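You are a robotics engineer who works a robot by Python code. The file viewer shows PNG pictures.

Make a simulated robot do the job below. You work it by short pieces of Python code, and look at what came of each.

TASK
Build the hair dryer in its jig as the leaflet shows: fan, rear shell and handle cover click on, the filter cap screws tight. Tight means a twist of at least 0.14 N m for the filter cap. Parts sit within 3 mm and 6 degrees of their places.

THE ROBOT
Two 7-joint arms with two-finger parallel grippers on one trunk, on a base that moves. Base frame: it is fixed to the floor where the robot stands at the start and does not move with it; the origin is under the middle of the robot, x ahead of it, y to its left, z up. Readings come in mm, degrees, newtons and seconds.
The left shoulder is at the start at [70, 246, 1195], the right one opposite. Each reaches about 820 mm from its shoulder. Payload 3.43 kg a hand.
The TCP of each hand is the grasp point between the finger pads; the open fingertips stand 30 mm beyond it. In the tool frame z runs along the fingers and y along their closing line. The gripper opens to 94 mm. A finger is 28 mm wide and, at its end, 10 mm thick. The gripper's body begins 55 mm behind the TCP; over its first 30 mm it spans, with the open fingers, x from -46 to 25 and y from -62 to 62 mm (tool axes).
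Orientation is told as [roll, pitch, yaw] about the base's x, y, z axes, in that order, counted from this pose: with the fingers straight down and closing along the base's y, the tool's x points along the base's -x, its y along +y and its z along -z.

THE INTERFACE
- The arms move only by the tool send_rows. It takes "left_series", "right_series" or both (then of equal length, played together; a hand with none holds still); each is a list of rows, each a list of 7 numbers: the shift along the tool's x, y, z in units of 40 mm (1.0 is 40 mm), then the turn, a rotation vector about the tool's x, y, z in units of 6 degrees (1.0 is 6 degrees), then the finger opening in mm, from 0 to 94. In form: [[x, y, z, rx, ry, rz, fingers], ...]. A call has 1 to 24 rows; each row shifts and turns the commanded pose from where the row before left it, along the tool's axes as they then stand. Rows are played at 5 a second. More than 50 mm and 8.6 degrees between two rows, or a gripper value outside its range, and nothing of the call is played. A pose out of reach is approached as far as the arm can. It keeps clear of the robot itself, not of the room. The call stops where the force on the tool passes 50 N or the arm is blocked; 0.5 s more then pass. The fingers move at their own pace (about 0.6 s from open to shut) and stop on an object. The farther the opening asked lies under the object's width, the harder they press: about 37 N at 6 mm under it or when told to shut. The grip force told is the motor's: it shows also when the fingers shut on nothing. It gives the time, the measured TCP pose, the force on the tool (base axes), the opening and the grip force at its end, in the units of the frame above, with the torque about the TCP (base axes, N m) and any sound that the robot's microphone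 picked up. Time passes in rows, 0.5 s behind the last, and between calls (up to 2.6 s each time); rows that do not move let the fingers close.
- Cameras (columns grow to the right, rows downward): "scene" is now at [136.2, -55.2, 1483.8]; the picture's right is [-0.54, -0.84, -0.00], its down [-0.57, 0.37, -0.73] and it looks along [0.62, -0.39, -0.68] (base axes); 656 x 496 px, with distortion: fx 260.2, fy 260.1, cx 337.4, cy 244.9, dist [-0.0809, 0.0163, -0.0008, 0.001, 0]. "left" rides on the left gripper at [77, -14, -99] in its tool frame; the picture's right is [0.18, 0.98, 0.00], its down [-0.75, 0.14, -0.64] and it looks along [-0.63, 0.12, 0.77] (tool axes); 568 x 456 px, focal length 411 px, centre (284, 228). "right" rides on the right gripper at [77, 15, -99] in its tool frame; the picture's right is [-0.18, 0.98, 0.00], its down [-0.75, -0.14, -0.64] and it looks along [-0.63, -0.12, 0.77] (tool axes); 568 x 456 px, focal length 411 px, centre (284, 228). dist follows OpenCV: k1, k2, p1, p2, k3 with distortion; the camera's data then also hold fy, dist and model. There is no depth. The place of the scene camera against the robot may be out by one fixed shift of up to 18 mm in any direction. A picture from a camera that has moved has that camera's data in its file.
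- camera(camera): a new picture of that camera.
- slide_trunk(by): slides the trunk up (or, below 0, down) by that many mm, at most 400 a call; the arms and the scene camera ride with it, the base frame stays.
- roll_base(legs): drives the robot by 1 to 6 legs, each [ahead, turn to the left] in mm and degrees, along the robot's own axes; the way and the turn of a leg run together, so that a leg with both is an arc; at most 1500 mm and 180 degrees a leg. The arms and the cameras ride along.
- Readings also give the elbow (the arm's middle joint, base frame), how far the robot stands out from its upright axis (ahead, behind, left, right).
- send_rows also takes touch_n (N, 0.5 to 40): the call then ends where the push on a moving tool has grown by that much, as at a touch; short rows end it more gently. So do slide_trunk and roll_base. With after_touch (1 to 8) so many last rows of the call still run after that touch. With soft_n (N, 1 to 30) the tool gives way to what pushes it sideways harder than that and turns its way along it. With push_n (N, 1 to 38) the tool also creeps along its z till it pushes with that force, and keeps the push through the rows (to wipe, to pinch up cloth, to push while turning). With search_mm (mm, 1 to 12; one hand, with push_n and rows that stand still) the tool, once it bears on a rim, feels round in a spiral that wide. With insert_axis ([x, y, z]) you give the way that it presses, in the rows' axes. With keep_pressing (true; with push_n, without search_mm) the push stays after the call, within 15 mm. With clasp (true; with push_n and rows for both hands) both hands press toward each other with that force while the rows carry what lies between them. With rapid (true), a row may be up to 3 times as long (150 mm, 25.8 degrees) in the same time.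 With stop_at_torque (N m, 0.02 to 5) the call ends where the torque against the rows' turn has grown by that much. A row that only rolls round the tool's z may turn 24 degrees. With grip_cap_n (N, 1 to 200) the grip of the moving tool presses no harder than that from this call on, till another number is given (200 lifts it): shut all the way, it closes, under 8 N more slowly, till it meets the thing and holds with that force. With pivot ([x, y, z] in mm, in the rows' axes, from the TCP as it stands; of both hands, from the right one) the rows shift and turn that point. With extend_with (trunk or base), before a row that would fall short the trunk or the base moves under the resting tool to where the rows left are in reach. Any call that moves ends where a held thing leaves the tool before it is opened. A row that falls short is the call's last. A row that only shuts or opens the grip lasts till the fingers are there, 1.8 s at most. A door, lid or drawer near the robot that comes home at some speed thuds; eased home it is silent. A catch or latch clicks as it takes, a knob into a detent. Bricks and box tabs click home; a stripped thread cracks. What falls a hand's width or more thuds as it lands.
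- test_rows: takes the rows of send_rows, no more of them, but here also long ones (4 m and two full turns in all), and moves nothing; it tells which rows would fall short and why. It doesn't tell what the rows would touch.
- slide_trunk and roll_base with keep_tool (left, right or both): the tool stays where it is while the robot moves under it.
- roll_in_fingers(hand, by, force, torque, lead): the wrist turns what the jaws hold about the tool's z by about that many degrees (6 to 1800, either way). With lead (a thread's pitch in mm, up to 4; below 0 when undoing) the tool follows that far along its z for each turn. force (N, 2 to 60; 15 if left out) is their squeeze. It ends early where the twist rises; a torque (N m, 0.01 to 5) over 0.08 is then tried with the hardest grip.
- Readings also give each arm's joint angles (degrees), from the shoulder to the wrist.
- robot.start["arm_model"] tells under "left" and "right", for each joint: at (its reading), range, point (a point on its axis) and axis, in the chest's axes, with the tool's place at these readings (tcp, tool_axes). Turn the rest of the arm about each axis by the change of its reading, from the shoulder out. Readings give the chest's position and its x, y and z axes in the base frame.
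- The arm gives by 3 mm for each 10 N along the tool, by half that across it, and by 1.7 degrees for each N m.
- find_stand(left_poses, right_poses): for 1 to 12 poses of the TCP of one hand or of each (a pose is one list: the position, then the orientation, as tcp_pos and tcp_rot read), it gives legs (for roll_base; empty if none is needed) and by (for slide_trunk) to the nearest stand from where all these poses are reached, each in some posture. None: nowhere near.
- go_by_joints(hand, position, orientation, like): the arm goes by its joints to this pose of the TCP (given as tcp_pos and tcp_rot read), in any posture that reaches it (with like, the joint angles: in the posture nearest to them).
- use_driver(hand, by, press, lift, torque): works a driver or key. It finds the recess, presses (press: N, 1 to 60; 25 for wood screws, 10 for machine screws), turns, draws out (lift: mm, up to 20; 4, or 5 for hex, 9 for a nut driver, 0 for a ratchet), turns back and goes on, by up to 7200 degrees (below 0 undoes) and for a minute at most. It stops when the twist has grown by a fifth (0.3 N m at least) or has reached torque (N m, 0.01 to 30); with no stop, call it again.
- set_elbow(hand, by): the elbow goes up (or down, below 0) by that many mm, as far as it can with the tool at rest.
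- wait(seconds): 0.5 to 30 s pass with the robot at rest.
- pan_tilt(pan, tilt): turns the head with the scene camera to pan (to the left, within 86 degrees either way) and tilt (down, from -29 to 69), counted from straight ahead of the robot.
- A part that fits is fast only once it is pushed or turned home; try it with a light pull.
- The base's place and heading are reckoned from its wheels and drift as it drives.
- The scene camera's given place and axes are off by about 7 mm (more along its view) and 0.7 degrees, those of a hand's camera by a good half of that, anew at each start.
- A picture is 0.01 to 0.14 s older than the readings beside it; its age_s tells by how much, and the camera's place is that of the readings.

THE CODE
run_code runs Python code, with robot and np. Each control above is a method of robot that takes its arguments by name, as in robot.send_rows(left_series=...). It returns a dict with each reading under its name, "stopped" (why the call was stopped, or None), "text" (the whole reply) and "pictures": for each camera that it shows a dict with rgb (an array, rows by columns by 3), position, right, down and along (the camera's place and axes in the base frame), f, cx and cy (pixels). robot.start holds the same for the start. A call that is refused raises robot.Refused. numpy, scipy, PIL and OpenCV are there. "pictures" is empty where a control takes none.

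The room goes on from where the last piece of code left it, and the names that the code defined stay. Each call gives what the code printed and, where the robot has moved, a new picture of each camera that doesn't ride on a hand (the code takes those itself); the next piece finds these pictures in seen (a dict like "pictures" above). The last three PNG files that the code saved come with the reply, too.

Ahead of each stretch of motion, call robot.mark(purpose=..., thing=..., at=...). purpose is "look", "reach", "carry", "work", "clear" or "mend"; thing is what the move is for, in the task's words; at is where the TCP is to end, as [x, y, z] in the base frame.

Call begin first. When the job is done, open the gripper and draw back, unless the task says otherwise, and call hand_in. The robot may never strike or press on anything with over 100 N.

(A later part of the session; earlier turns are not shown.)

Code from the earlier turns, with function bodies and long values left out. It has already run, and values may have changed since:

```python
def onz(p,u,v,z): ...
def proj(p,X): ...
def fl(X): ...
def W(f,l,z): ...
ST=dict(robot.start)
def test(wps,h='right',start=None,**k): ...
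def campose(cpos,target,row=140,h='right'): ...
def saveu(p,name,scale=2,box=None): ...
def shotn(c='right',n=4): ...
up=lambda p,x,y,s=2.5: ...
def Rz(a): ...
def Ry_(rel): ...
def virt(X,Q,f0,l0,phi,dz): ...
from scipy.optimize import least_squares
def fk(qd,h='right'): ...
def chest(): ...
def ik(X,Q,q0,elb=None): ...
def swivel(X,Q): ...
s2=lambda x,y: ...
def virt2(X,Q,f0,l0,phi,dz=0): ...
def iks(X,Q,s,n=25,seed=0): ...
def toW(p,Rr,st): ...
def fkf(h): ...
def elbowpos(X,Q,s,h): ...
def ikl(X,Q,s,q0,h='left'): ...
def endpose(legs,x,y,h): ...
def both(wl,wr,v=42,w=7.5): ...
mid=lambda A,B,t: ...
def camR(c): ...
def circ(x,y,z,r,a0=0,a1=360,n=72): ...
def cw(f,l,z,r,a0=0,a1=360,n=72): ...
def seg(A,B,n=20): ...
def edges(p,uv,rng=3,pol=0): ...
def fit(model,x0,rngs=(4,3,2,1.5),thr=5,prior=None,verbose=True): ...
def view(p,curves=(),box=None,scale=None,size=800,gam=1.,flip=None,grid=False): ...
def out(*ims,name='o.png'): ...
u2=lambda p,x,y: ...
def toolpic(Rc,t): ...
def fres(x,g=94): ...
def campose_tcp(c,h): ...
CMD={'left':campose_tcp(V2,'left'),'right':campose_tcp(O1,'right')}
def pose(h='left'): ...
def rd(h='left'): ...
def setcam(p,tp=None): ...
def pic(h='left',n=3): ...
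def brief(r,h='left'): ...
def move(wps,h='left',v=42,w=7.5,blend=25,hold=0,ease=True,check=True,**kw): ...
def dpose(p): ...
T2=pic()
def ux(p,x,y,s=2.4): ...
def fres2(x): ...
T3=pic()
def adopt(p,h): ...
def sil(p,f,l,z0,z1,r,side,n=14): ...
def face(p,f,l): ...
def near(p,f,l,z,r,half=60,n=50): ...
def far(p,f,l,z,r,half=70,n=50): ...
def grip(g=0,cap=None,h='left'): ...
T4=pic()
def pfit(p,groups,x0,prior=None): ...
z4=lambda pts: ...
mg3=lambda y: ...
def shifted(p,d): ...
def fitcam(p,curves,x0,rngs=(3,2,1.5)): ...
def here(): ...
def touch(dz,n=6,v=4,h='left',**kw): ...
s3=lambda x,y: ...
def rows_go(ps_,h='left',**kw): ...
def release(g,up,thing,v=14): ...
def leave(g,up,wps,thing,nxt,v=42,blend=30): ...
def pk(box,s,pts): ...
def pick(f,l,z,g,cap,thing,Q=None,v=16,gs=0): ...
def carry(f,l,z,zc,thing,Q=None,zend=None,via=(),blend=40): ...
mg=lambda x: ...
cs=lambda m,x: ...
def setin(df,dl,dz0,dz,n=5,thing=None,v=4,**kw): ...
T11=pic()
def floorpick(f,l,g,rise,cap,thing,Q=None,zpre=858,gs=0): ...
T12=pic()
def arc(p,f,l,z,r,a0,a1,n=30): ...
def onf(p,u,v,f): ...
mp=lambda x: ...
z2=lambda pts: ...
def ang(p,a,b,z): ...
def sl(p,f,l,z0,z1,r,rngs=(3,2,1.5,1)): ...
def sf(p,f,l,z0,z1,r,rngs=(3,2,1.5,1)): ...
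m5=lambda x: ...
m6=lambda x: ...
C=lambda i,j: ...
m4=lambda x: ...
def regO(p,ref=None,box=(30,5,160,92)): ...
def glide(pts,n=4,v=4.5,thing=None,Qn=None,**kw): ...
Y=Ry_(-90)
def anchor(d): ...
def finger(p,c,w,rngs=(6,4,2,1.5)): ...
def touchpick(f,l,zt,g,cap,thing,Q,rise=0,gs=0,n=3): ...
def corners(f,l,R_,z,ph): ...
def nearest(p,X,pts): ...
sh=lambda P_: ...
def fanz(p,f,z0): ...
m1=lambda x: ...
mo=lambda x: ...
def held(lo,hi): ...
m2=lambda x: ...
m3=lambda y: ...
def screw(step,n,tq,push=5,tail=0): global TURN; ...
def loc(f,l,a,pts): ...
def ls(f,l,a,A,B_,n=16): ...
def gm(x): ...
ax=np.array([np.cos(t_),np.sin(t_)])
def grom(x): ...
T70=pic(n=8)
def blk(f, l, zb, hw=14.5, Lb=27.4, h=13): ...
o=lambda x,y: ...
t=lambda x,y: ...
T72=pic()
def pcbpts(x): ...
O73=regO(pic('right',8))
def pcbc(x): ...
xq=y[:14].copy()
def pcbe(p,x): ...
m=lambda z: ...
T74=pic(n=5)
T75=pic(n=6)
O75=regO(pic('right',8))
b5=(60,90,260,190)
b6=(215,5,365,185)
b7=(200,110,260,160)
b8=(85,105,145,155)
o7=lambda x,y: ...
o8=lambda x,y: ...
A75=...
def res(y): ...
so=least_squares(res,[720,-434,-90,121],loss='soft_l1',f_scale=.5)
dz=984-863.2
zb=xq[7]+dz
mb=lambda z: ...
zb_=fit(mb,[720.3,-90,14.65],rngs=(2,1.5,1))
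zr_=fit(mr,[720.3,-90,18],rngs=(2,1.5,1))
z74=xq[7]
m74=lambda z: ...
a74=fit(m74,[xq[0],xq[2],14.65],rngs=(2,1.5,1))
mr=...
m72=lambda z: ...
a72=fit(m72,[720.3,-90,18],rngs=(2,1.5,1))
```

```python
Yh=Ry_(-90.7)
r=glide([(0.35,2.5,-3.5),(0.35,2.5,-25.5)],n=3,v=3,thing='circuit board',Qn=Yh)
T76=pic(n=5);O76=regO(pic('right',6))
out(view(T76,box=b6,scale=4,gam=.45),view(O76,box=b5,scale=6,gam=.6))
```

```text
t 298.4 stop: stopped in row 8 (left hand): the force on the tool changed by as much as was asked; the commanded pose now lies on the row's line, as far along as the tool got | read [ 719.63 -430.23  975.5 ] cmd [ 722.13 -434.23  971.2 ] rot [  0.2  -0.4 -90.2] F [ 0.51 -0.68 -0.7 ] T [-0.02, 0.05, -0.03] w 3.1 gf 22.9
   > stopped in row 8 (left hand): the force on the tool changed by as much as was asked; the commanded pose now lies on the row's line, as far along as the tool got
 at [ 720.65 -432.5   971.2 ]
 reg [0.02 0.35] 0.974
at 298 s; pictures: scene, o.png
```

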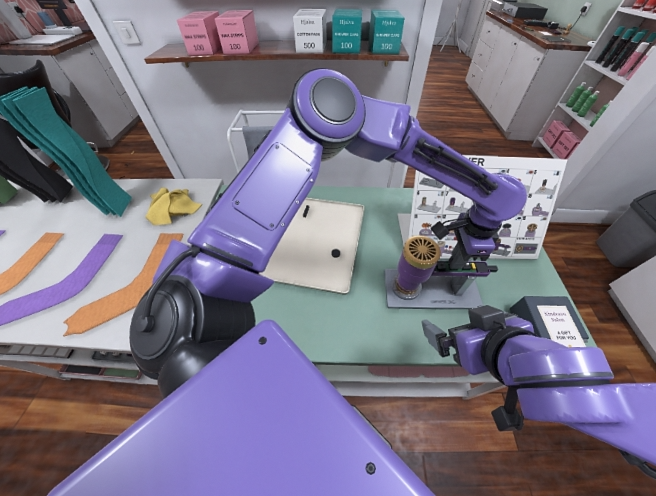

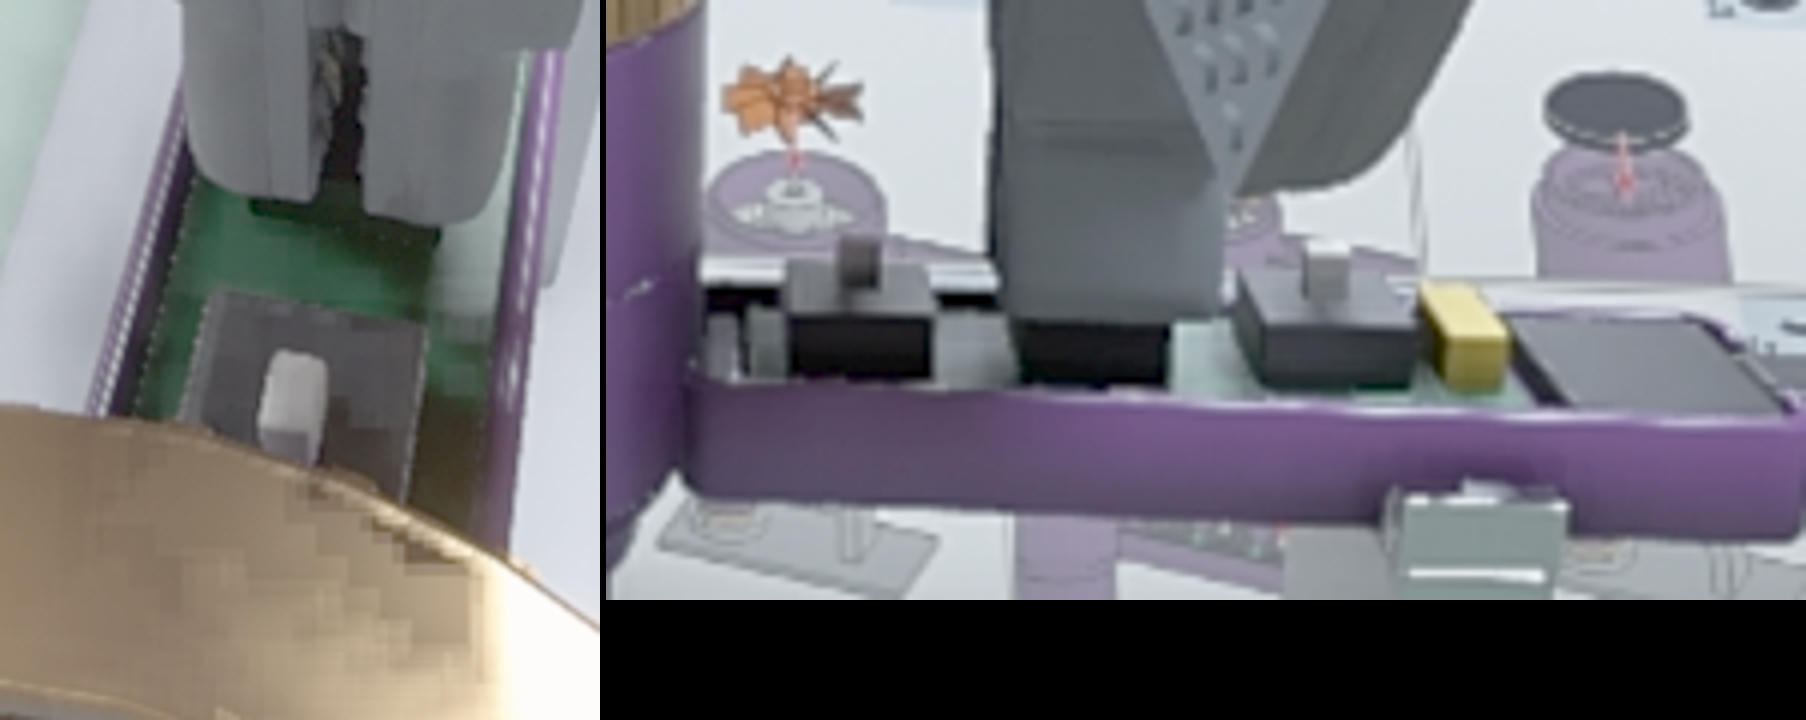

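```python
out(view(O76,box=b7,scale=14,gam=.5),view(O76,box=b8,scale=14,gam=.6),name='b.png')
print(onf(O76,*pk(b5,6,[(750-606,340)])[0],720),onf(O76,*pk(b5,6,[(738-606,340)])[0],720))
print([onf(O75,*pk(b5,5,[(x-915,y)])[0],720.3) for x,y in ((1125,140),(1158,140),(1518,160),(1553,160))])
print([onf(O76,*pk(b5,6,[(x-606,y)])[0],720.6) for x,y in ((838,255),(880,255),(1307,270),(1349,270))])
```

```text
[ 720.   -388.74  933.33] [ 720.   -387.08  933.27]
[array([ 720.3 , -402.73,  959.1 ]), array([ 720.3 , -408.07,  959.25]), array([ 720.3 , -465.6 ,  957.46]), array([ 720.3 , -471.1 ,  957.62])]
[array([ 720.6 , -400.49,  946.02]), array([ 720.6, -406.2,  946.2]), array([ 720.6 , -463.54,  945.83]), array([ 720.6 , -469.09,  946.01])]
at 298 s; pictures: b.png
```

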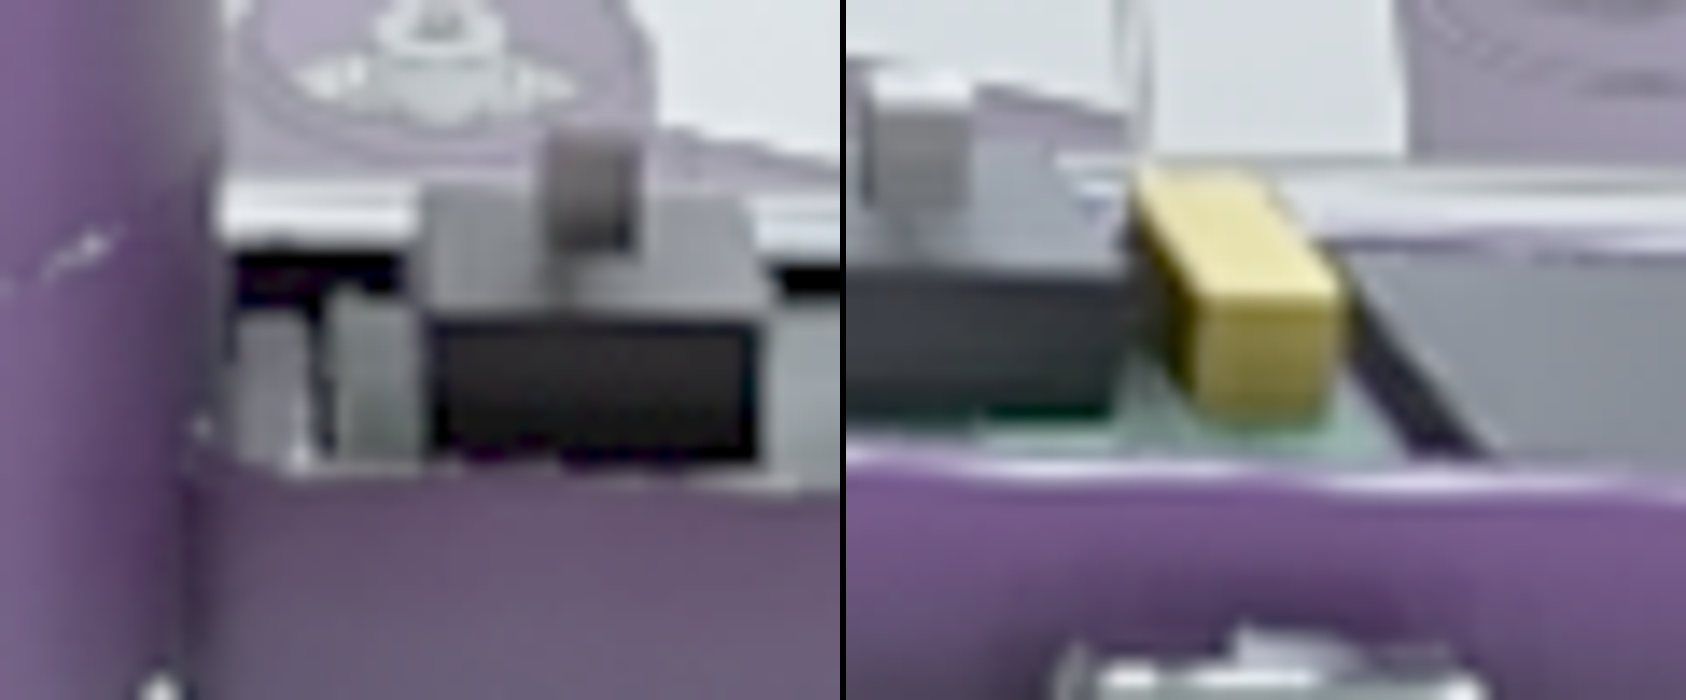

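```python
print(fl(onz(O76,*o8(1385,445),931.3)),fl(onz(O76,*o7(335,420),931.3)),fl(onz(O76,*o7(312,420),929.3)))
r=glide([(0,0.75,0.01),(0,0.75,-12.5)],n=3,v=2.2,thing='circuit board')
T77=pic(n=5);O77=regO(pic('right',6))
out(view(T77,box=b6,scale=4,gam=.45),view(O77,box=b5,scale=6,gam=.6))
```

```text
[ 713.3  -491.32  931.3 ] [ 717.97 -388.65  931.3 ] [ 722.09 -387.48  929.3 ]
t 299.7 stop: stopped in row 4 (left hand): the force on the tool changed by as much as was asked; the commanded pose now lies on the row's line, as far along as the tool got | read [ 719.11 -428.82  974.3 ] cmd [ 721.61 -432.82  970.  ] rot [  0.1  -0.2 -90.2] F [ 0.53 -0.37  0.1 ] T [0.01, 0.0, 0.03] w 3.1 gf 22.9
   > stopped in row 4 (left hand): the force on the tool changed by as much as was asked; the commanded pose now lies on the row's line, as far along as the tool got
 at [ 720.65 -431.75  970.  ]
 reg [-0.02  0.29] 0.977
at 300 s; pictures: scene, o.png
```

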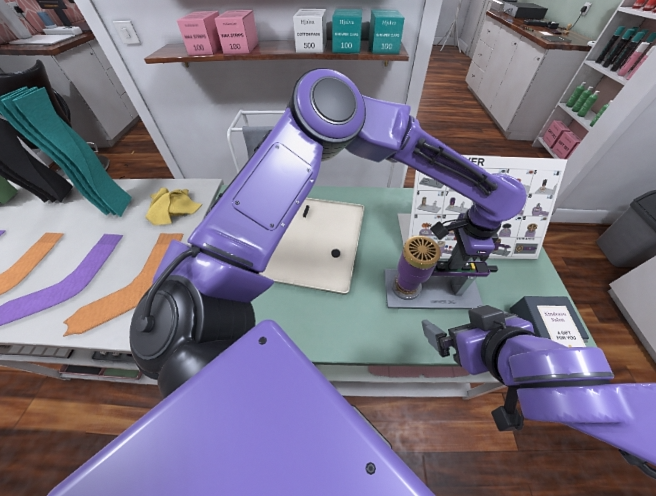

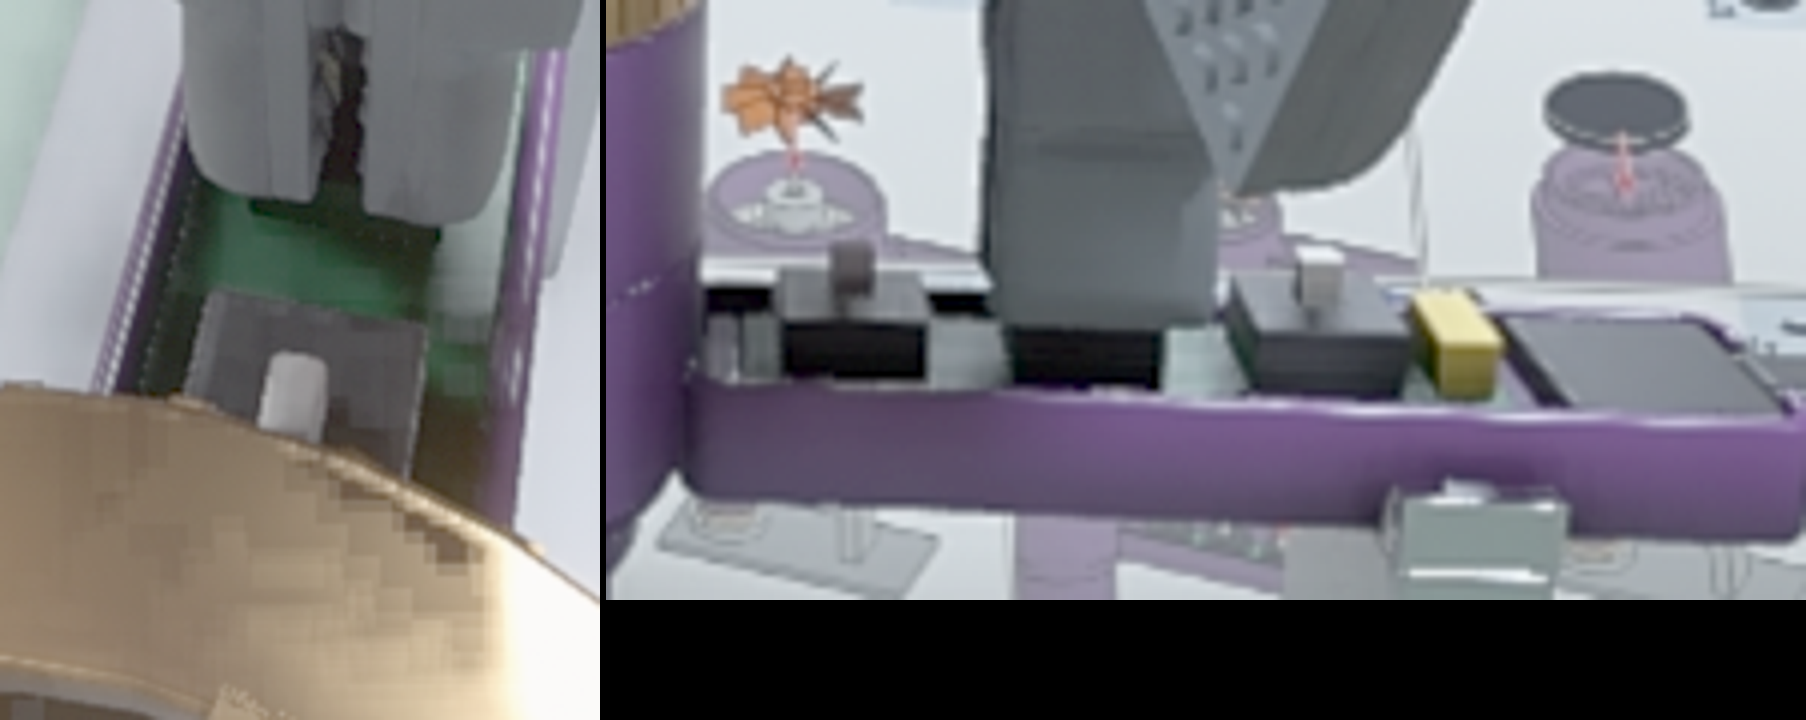

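```python
O77=regO(pic('right',12));T77=pic(n=10)
out(view(O77,box=b7,scale=14,gam=.5),view(O77,box=b8,scale=14,gam=.6),name='b.png')
out(view(T75,box=(395,70,515,215),scale=7,gam=.9),view(T77,box=(225,60,355,190),scale=7,gam=.4),name='a.png')
out(view(T70,box=(400,80,530,290),scale=5,gam=.9),view(T75,box=(480,0,568,110),scale=8,gam=.9),name='c.png')
```

```text
reg [-0.01  0.29] 0.977
at 300 s; pictures: b.png, a.png, c.png
```

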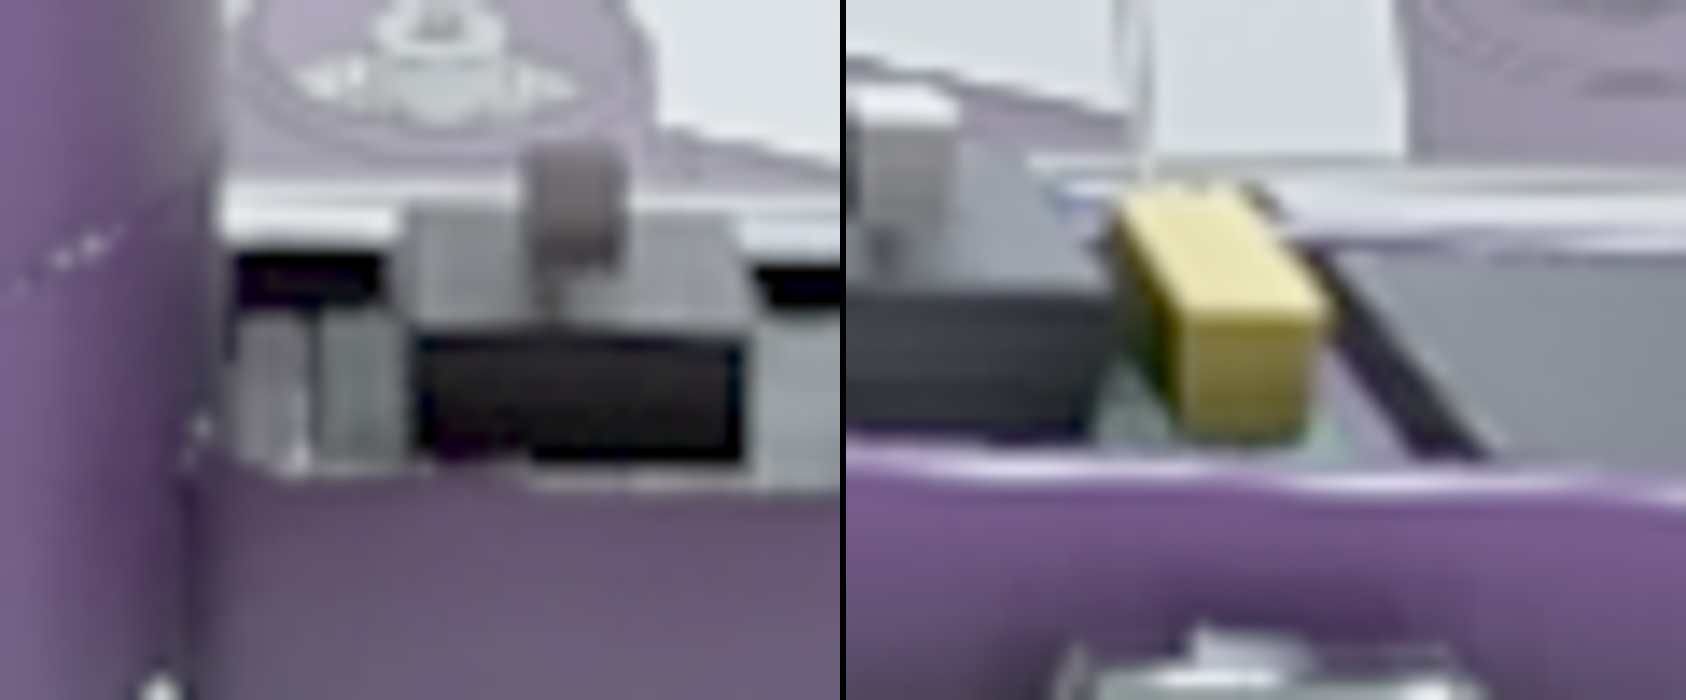

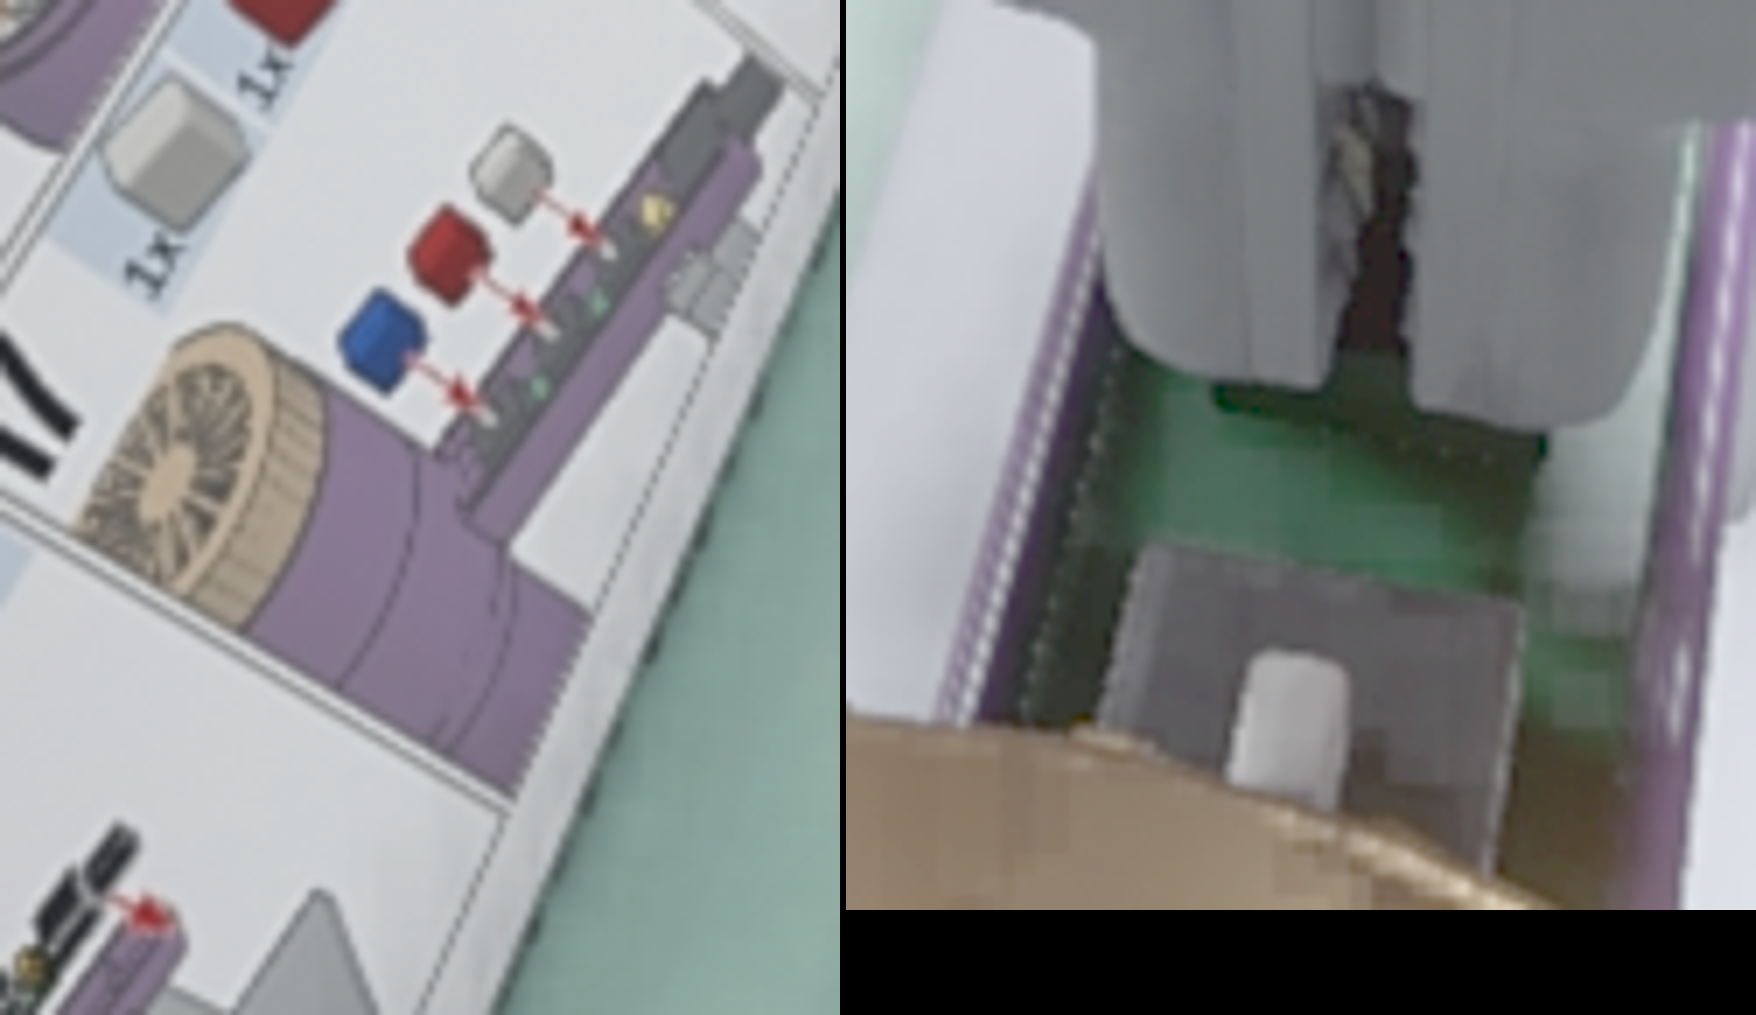

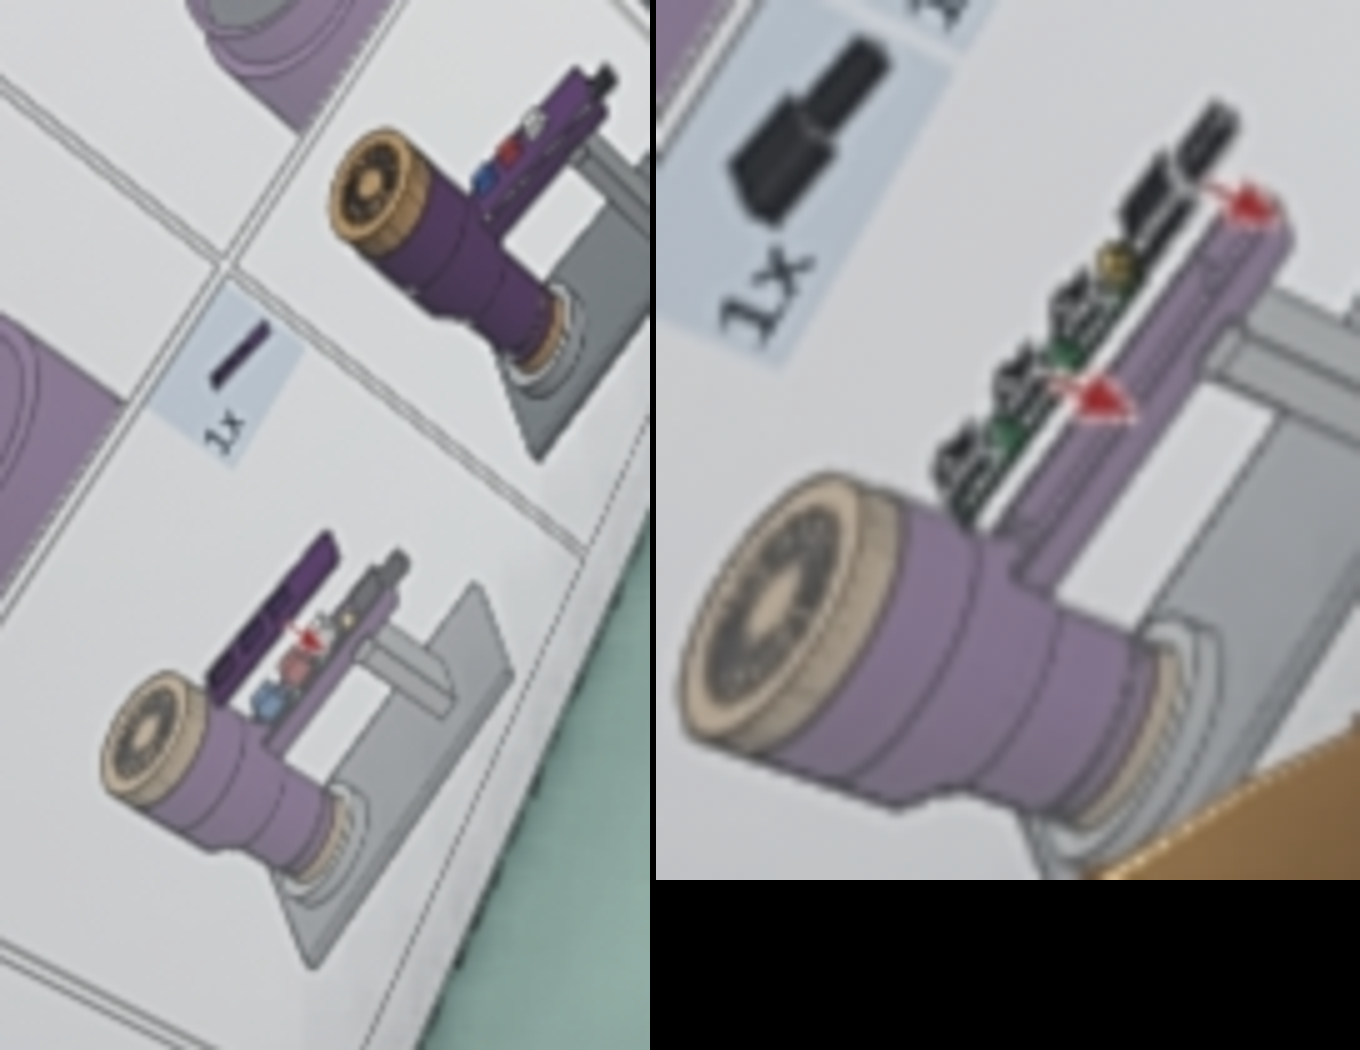

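```python
for nm,p,a,b,c_ in (('hover',O75,((468,108),(812,112)),((1177,82),),((1252,100),(1387,103))),('stop1',O76,((428,318),(768,322)),((1128,278),),((1198,297),(1340,298))),('stop2',O77,((412,335),(752,337)),((1108,293),),((1182,318),(1322,320)))):
    print(nm,[onf(p,*o7(*q),711.8)[1:] for q in a],[onf(p,*o8(*q),711.8)[1:] for q in b],[onf(p,*o8(*q),711.8)[1:] for q in c_])
print('rim',onf(O73,*o7(400,255),736),onf(O73,*o8(1200,245),736))
def prof(p,f,z,l0,l1,n=60):
    from scipy.ndimage import map_coordinates
    uv=proj(p,seg(W(f,l0,z),W(f,l1,z),n));return np.array([map_coordinates(p['rgb'][...,k].astype(float),[uv[:,1],uv[:,0]],order=3) for k in range(3)]).T
import matplotlib;matplotlib.use('Agg');import matplotlib.pyplot as plt
fig,ax=plt.subplots(2,2,figsize=(14,8))
for j,(l0,l1,f) in enumerate(((-383,-393,724),(-485,-497,718))):
    for i,p in enumerate((O73,O77)):
        P=np.mean([prof(p,f+d,929.6,l0,l1) for d in (-1.5,0,1.5)],0)
        for k,c_ in enumerate('rgb'): ax[i,j].plot(np.linspace(l0,l1,60),P[:,k],c_)
        ax[i,j].grid();ax[i,j].invert_xaxis()
plt.savefig('p.png')
```

```text
hover [array([-395.42,  953.93]), array([-414.85,  954.28])] [array([-477.49,  953.8 ])] [array([-481.67,  952.85]), array([-489.02,  952.91])]
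stop1 [array([-393.53,  940.75]), array([-412.91,  941.15])] [array([-475.79,  941.69])] [array([-479.73,  940.67]), array([-487.52,  940.88])]
stop2 [array([-392.62,  939.71]), array([-412.01,  940.25])] [array([-474.73,  940.79])] [array([-478.92,  939.41]), array([-486.62,  939.56])]
rim [ 736.   -392.97  934.33] [ 736.   -487.53  933.5 ]
Traceback (most recent call last):
  File "code146", line 7, in <module>
    import matplotlib;matplotlib.use('Agg');import matplotlib.pyplot as plt
    ^^^^^^^^^^^^^^^^^
ModuleNotFoundError: No module named 'matplotlib'
at 300 s; pictures: none, as the robot has not moved
```

```python
q,Q=CMD['left'];robot.mark(purpose='carry',thing='circuit board',at=(q+W(0,.7,-11)).tolist())
r=glide([(0,0.7,0.01),(0,0.7,-11.5)],n=5,v=2.0)
T78=pic(n=5);O78=regO(pic('right',6))
out(view(T78,box=b6,scale=4,gam=.45),view(O78,box=b5,scale=6,gam=.6))
```

```text
t 301.9 stop: stopped in row 7 (left hand): the force on the tool changed by as much as was asked; the commanded pose now lies on the row's line, as far along as the tool got | read [ 719.58 -428.68  967.6 ] cmd [ 722.08 -432.68  963.3 ] rot [  0.2  -0.3 -90.2] F [ 0.58 -0.56  1.4 ] T [-0.01, -0.01, -0.04] w 3.1 gf 23.0
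   > stopped in row 7 (left hand): the force on the tool changed by as much as was asked; the commanded pose now lies on the row's line, as far along as the tool got
 at [ 720.65 -431.05  963.3 ]
 reg [-0.21  0.17] 0.981
at 302 s; pictures: scene, o.png
```

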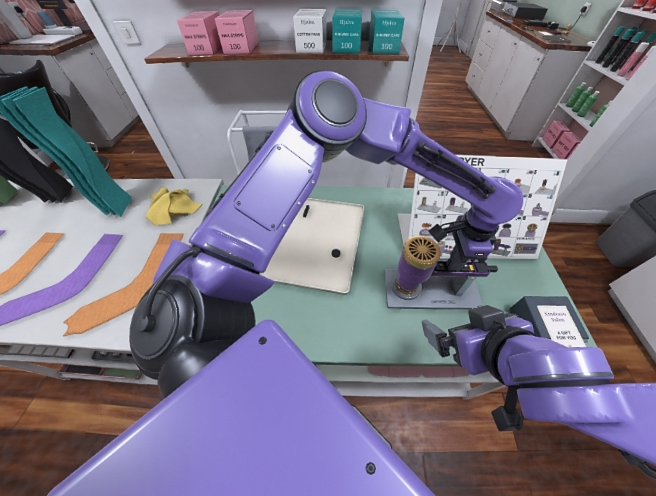

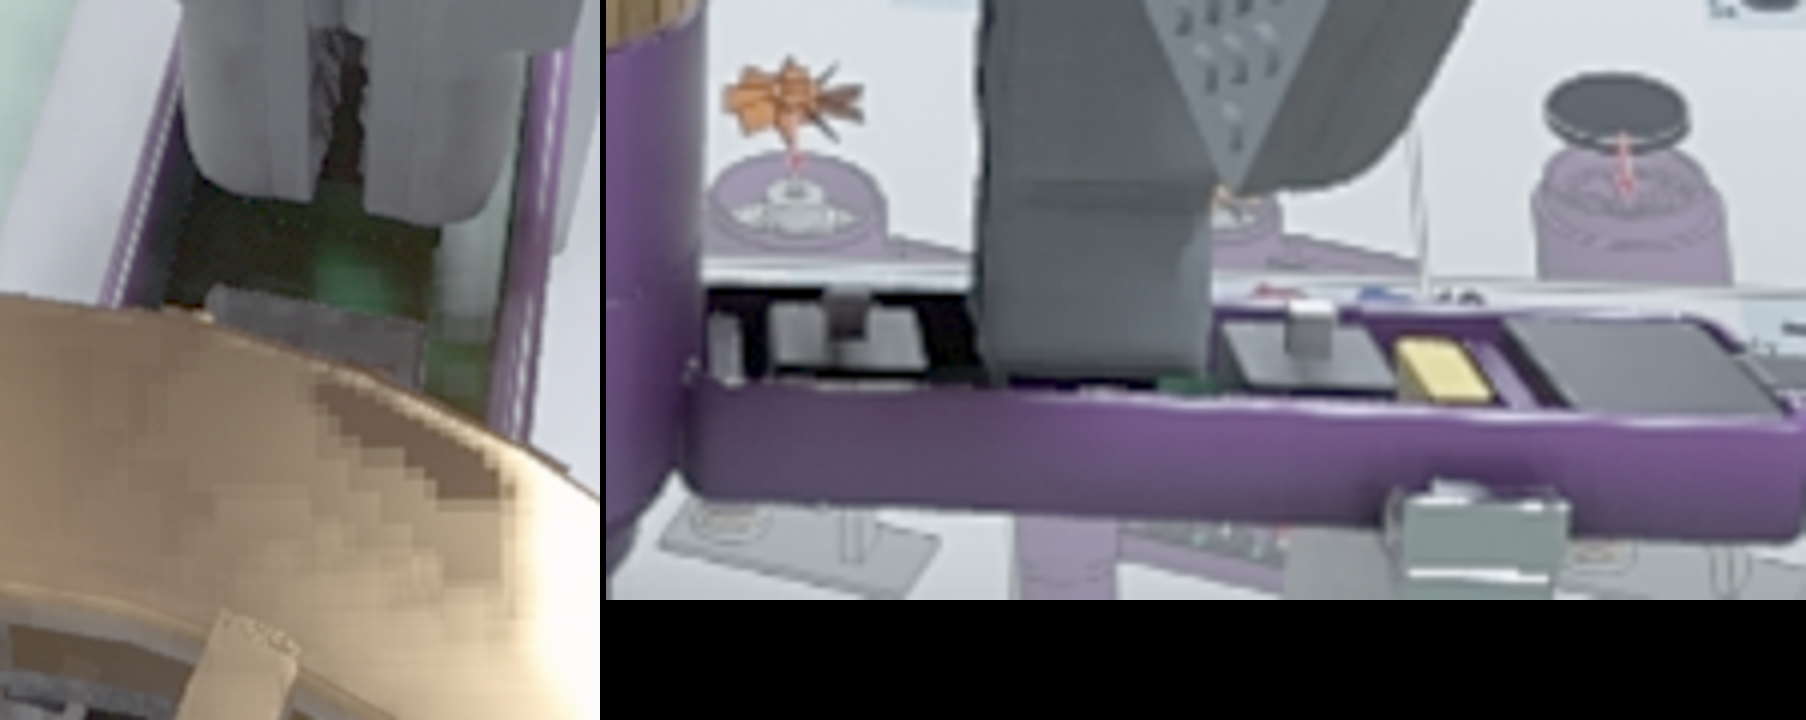

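```python
o5=lambda x,y:pk(b5,6,[(x-606,y)])[0]
print([onf(O78,*o5(*q),711.8) for q in ((773,369),(930,371),(1255,386),(1398,389))],[onf(O78,*o5(*q),718.8) for q in ((826,292),(870,292),(1290,312),(1337,312))])
out(view(O78,box=(60,90,330,330),scale=3.5,gam=.6),name='a.png')
bw2=(465,20,535,90);bw3=(515,125,568,195);br11=(265,0,335,90);br3=(55,65,125,150);bb3=(0,0,70,50)
out(view(T2,box=bw2,scale=7,gam=1.3),view(T3,box=bw3,scale=7,gam=1.3),view(T11,box=br11,scale=6),view(T3,box=bb3,scale=6),name='b.png')
for n_ in [k for k in globals() if k[0]=='T' and k[1:].isdigit()]:
    p=globals()[n_]
    if not isinstance(p,dict): continue
    s=''
    for nm,X in (('white',W(1037,195,828)),('red',W(806,170,828)),('blue',W(790,210,828))):
        u,v=proj(p,X[None])[0]
        if 0<u<568 and 0<v<330 and (X-p['position'])@p['along']>0: s+=f' {nm}({u:.0f},{v:.0f})'
    if s: print(n_,s)
```

```text
[array([ 711.8 , -391.34,  933.17]), array([ 711.8 , -412.33,  933.63]), array([ 711.8 , -455.24,  932.99]), array([ 711.8 , -473.82,  933.23])] [array([ 718.8 , -398.68,  941.47]), array([ 718.8 , -404.65,  941.66]), array([ 718.8 , -461.01,  940.61]), array([ 718.8 , -467.21,  940.82])]
T2  white(519,46) red(177,7)
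T3  red(84,113) blue(27,7)
T4  red(107,148) blue(39,20)
T11  red(297,47)
T12  red(319,73)
T62  red(504,199)
T63  red(557,269)
at 302 s; pictures: a.png, b.png
```

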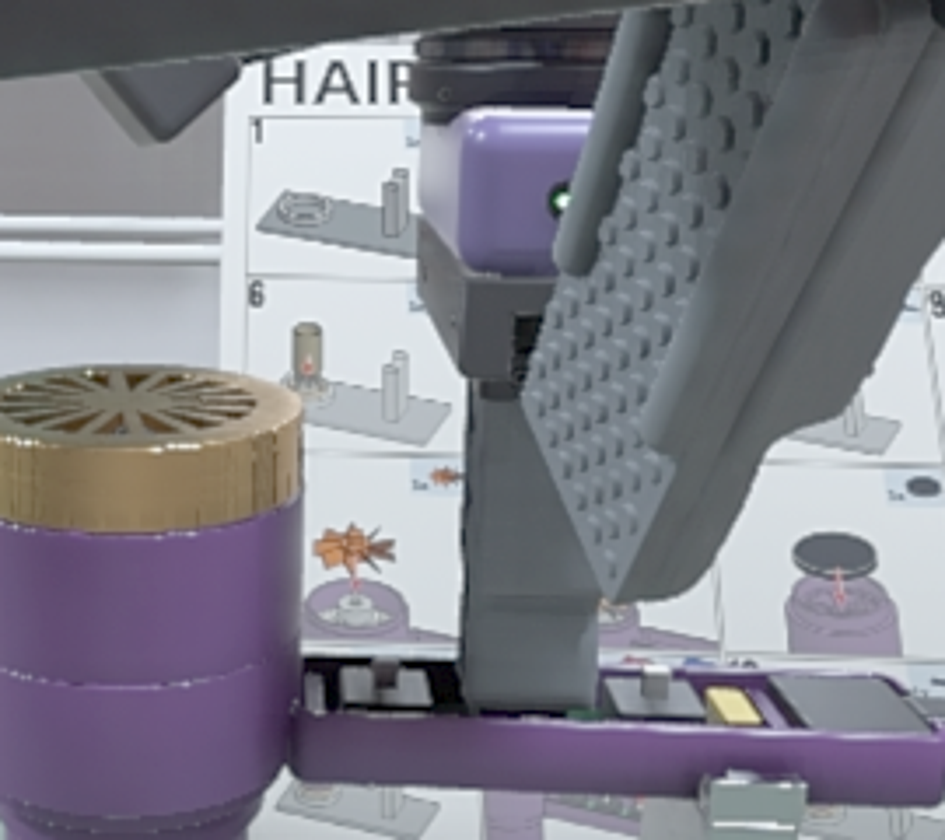

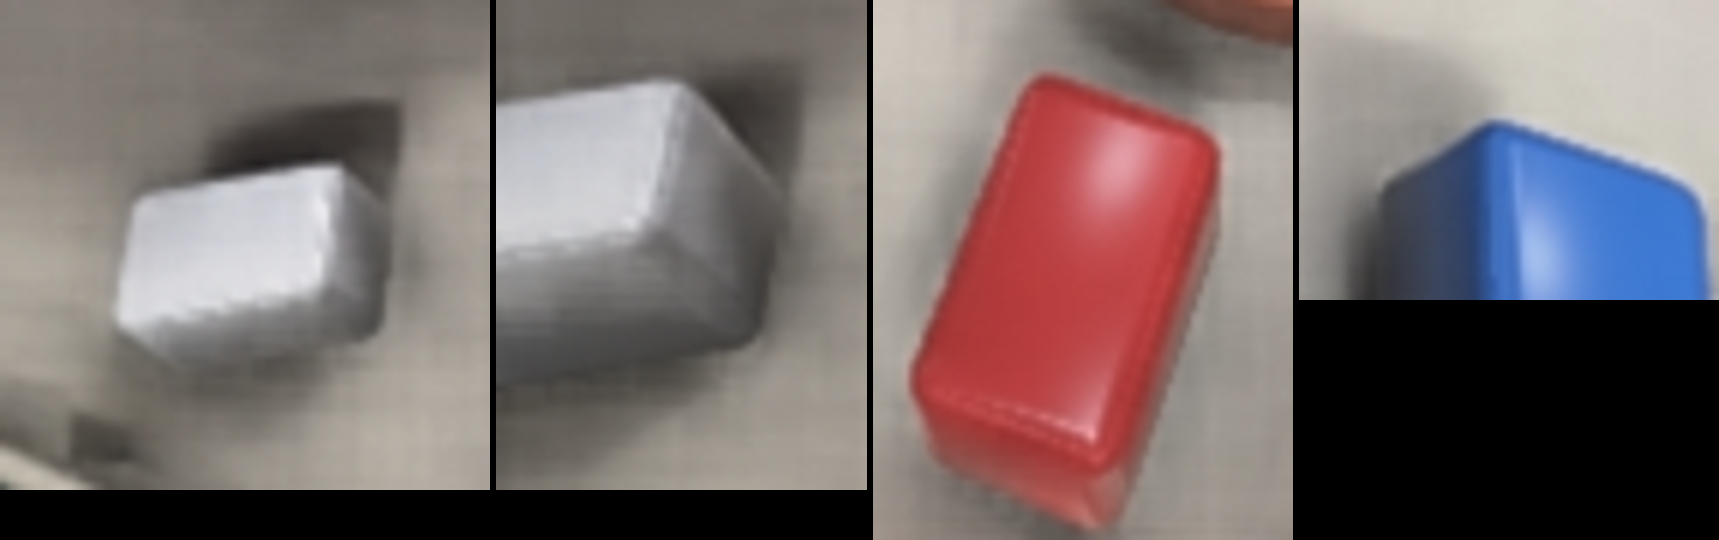

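```python
def quad(p,box,s,pts,z,x0=0):
    P=np.array([fl(onz(p,*pk(box,s,[(x-x0,y)])[0],z)) for x,y in pts]);print(np.round(P[:,:2],1).tolist(),'c',P.mean(0))
    for i in range(len(P)):
        d=P[(i+1)%len(P)]-P[i];print('  side %.1f ang %.1f'%(np.hypot(*d[:2]),np.degrees(np.arctan2(d[1],d[0]))))
    return P
quad(T2,bw2,7,[(135,200),(340,163),(327,290),(115,325)],833.5)
quad(T11,br11,6,[(1033,65),(1228,135),(1108,478),(905,385)],833.5,873)
out(view(T4,box=(0,0,150,190),scale=5),view(T12,box=(270,20,370,130),scale=6))
for yw in (-10,170,-190):
    print(yw);test([(W(720,-431,1060),Yh,0),(W(790,-230,1060),Y,0),(W(1037,195,900),Ry_(yw if yw!=170 else -175),0),(W(1037,195,853),Ry_(yw if yw!=170 else -175),0)],'left')
print(ST['left_joint angles'],ST["left joints allow a turn about the tool's z of"])
```

```text
[[1036.7, 186.3], [1018.8, 178.8], [1013.8, 190.0], [1032.0, 197.2]] c [1025.32  188.07  833.5 ]
  side 19.4 ang -157.2
  side 12.3 ang 114.0
  side 19.6 ang 21.6
  side 11.9 ang -66.7
[[811.9, 161.3], [799.3, 163.2], [802.7, 182.9], [815.0, 180.4]] c [807.22 171.96 833.5 ]
  side 12.7 ang 171.2
  side 19.9 ang 80.4
  side 12.6 ang -11.7
  side 19.3 ang -99.3
-10
every row is in reach
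170
every row is in reach
-190
every row is in reach
[116.4, 18.9, 46.2, 84.5, -38.0, -72.4, 21.2] [210.0, -190.0]
at 302 s; pictures: scene, o.png
```

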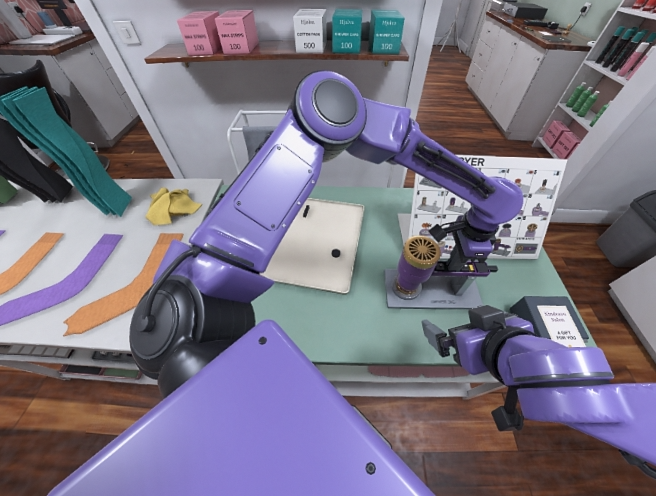

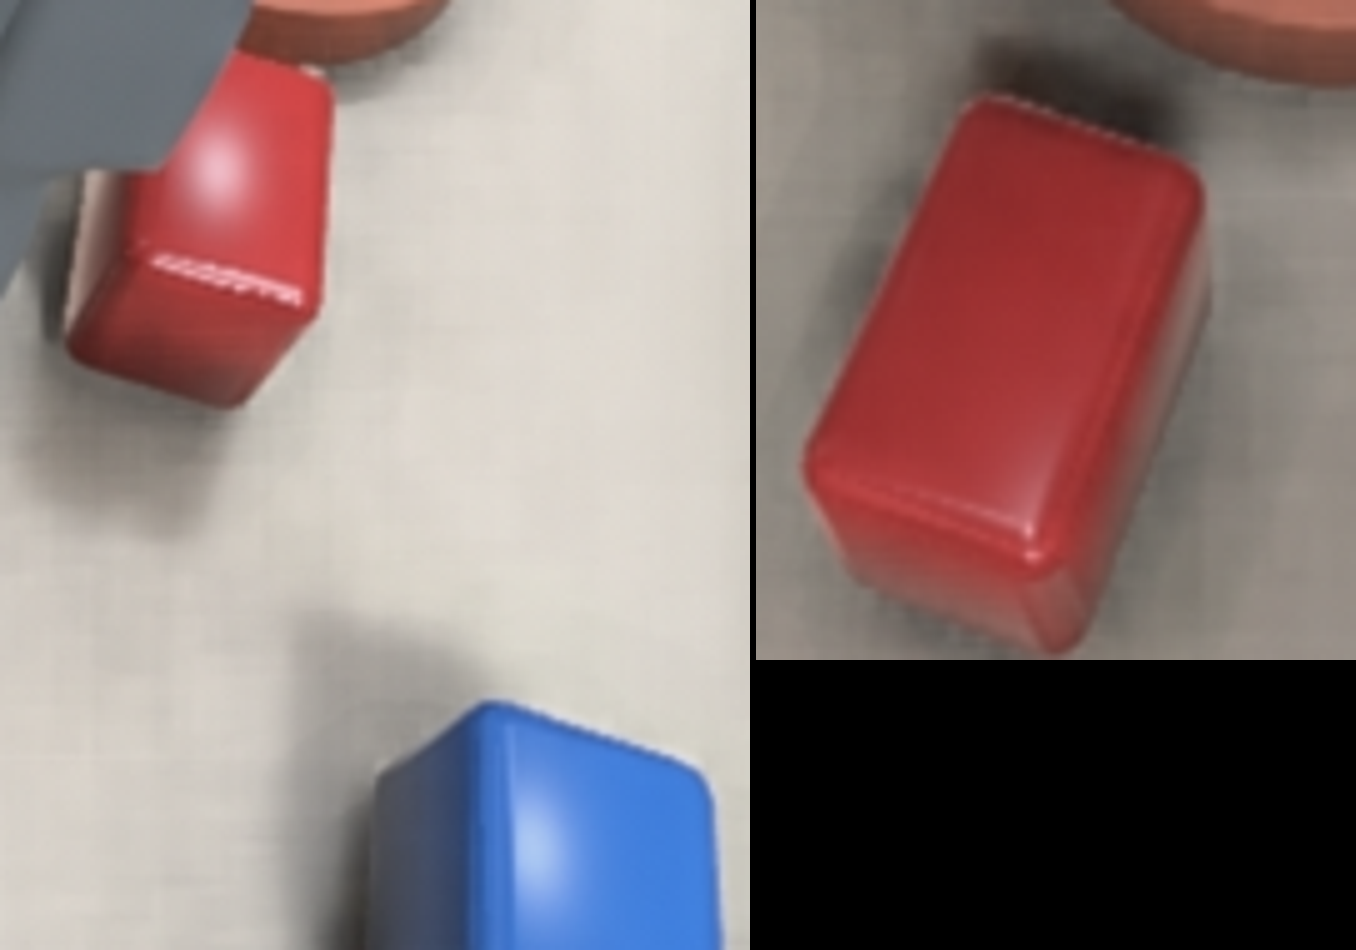

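```python
Qw=Ry_(-157.5)
r=leave(8,45,[(W(722,-425,1056),Yh,10),(W(775,-260,1058),Ry_(-105),20),(W(1025,188,940),Qw,28),(W(1025,188,886),Qw,28)],'circuit board','white button',blend=35)
T79=pic(n=5);O79=regO(pic('right',10))
out(view(T79,scale=1.6),view(O79,box=b5,scale=4.5,gam=.6),name='a.png')
bb=(220,60,340,200);out(view(T79,box=bb,scale=7,gam=1.4),name='b.png')
```

```text
t 302.5 stop: None | read [ 719.14 -428.6   968.  ] cmd [ 720.65 -431.05  963.3 ] rot [  0.1  -0.3 -90.2] F [-1.39  0.11  0.9 ] T [0.0, 0.03, 0.02] w 8.0 gf 0.7
t 307.6 stop: None | read [1018.87  191.15  890.3 ] cmd [1025.  188.  886.] rot [   0.3    0.2 -157.2] F [ 0.01  0.32 -0.5 ] T [-0.03, 0.0, 0.01] w 27.9 gf 0.0
 reg [-0.29 -0.03] 0.986
at 308 s; pictures: scene, a.png, b.png
```

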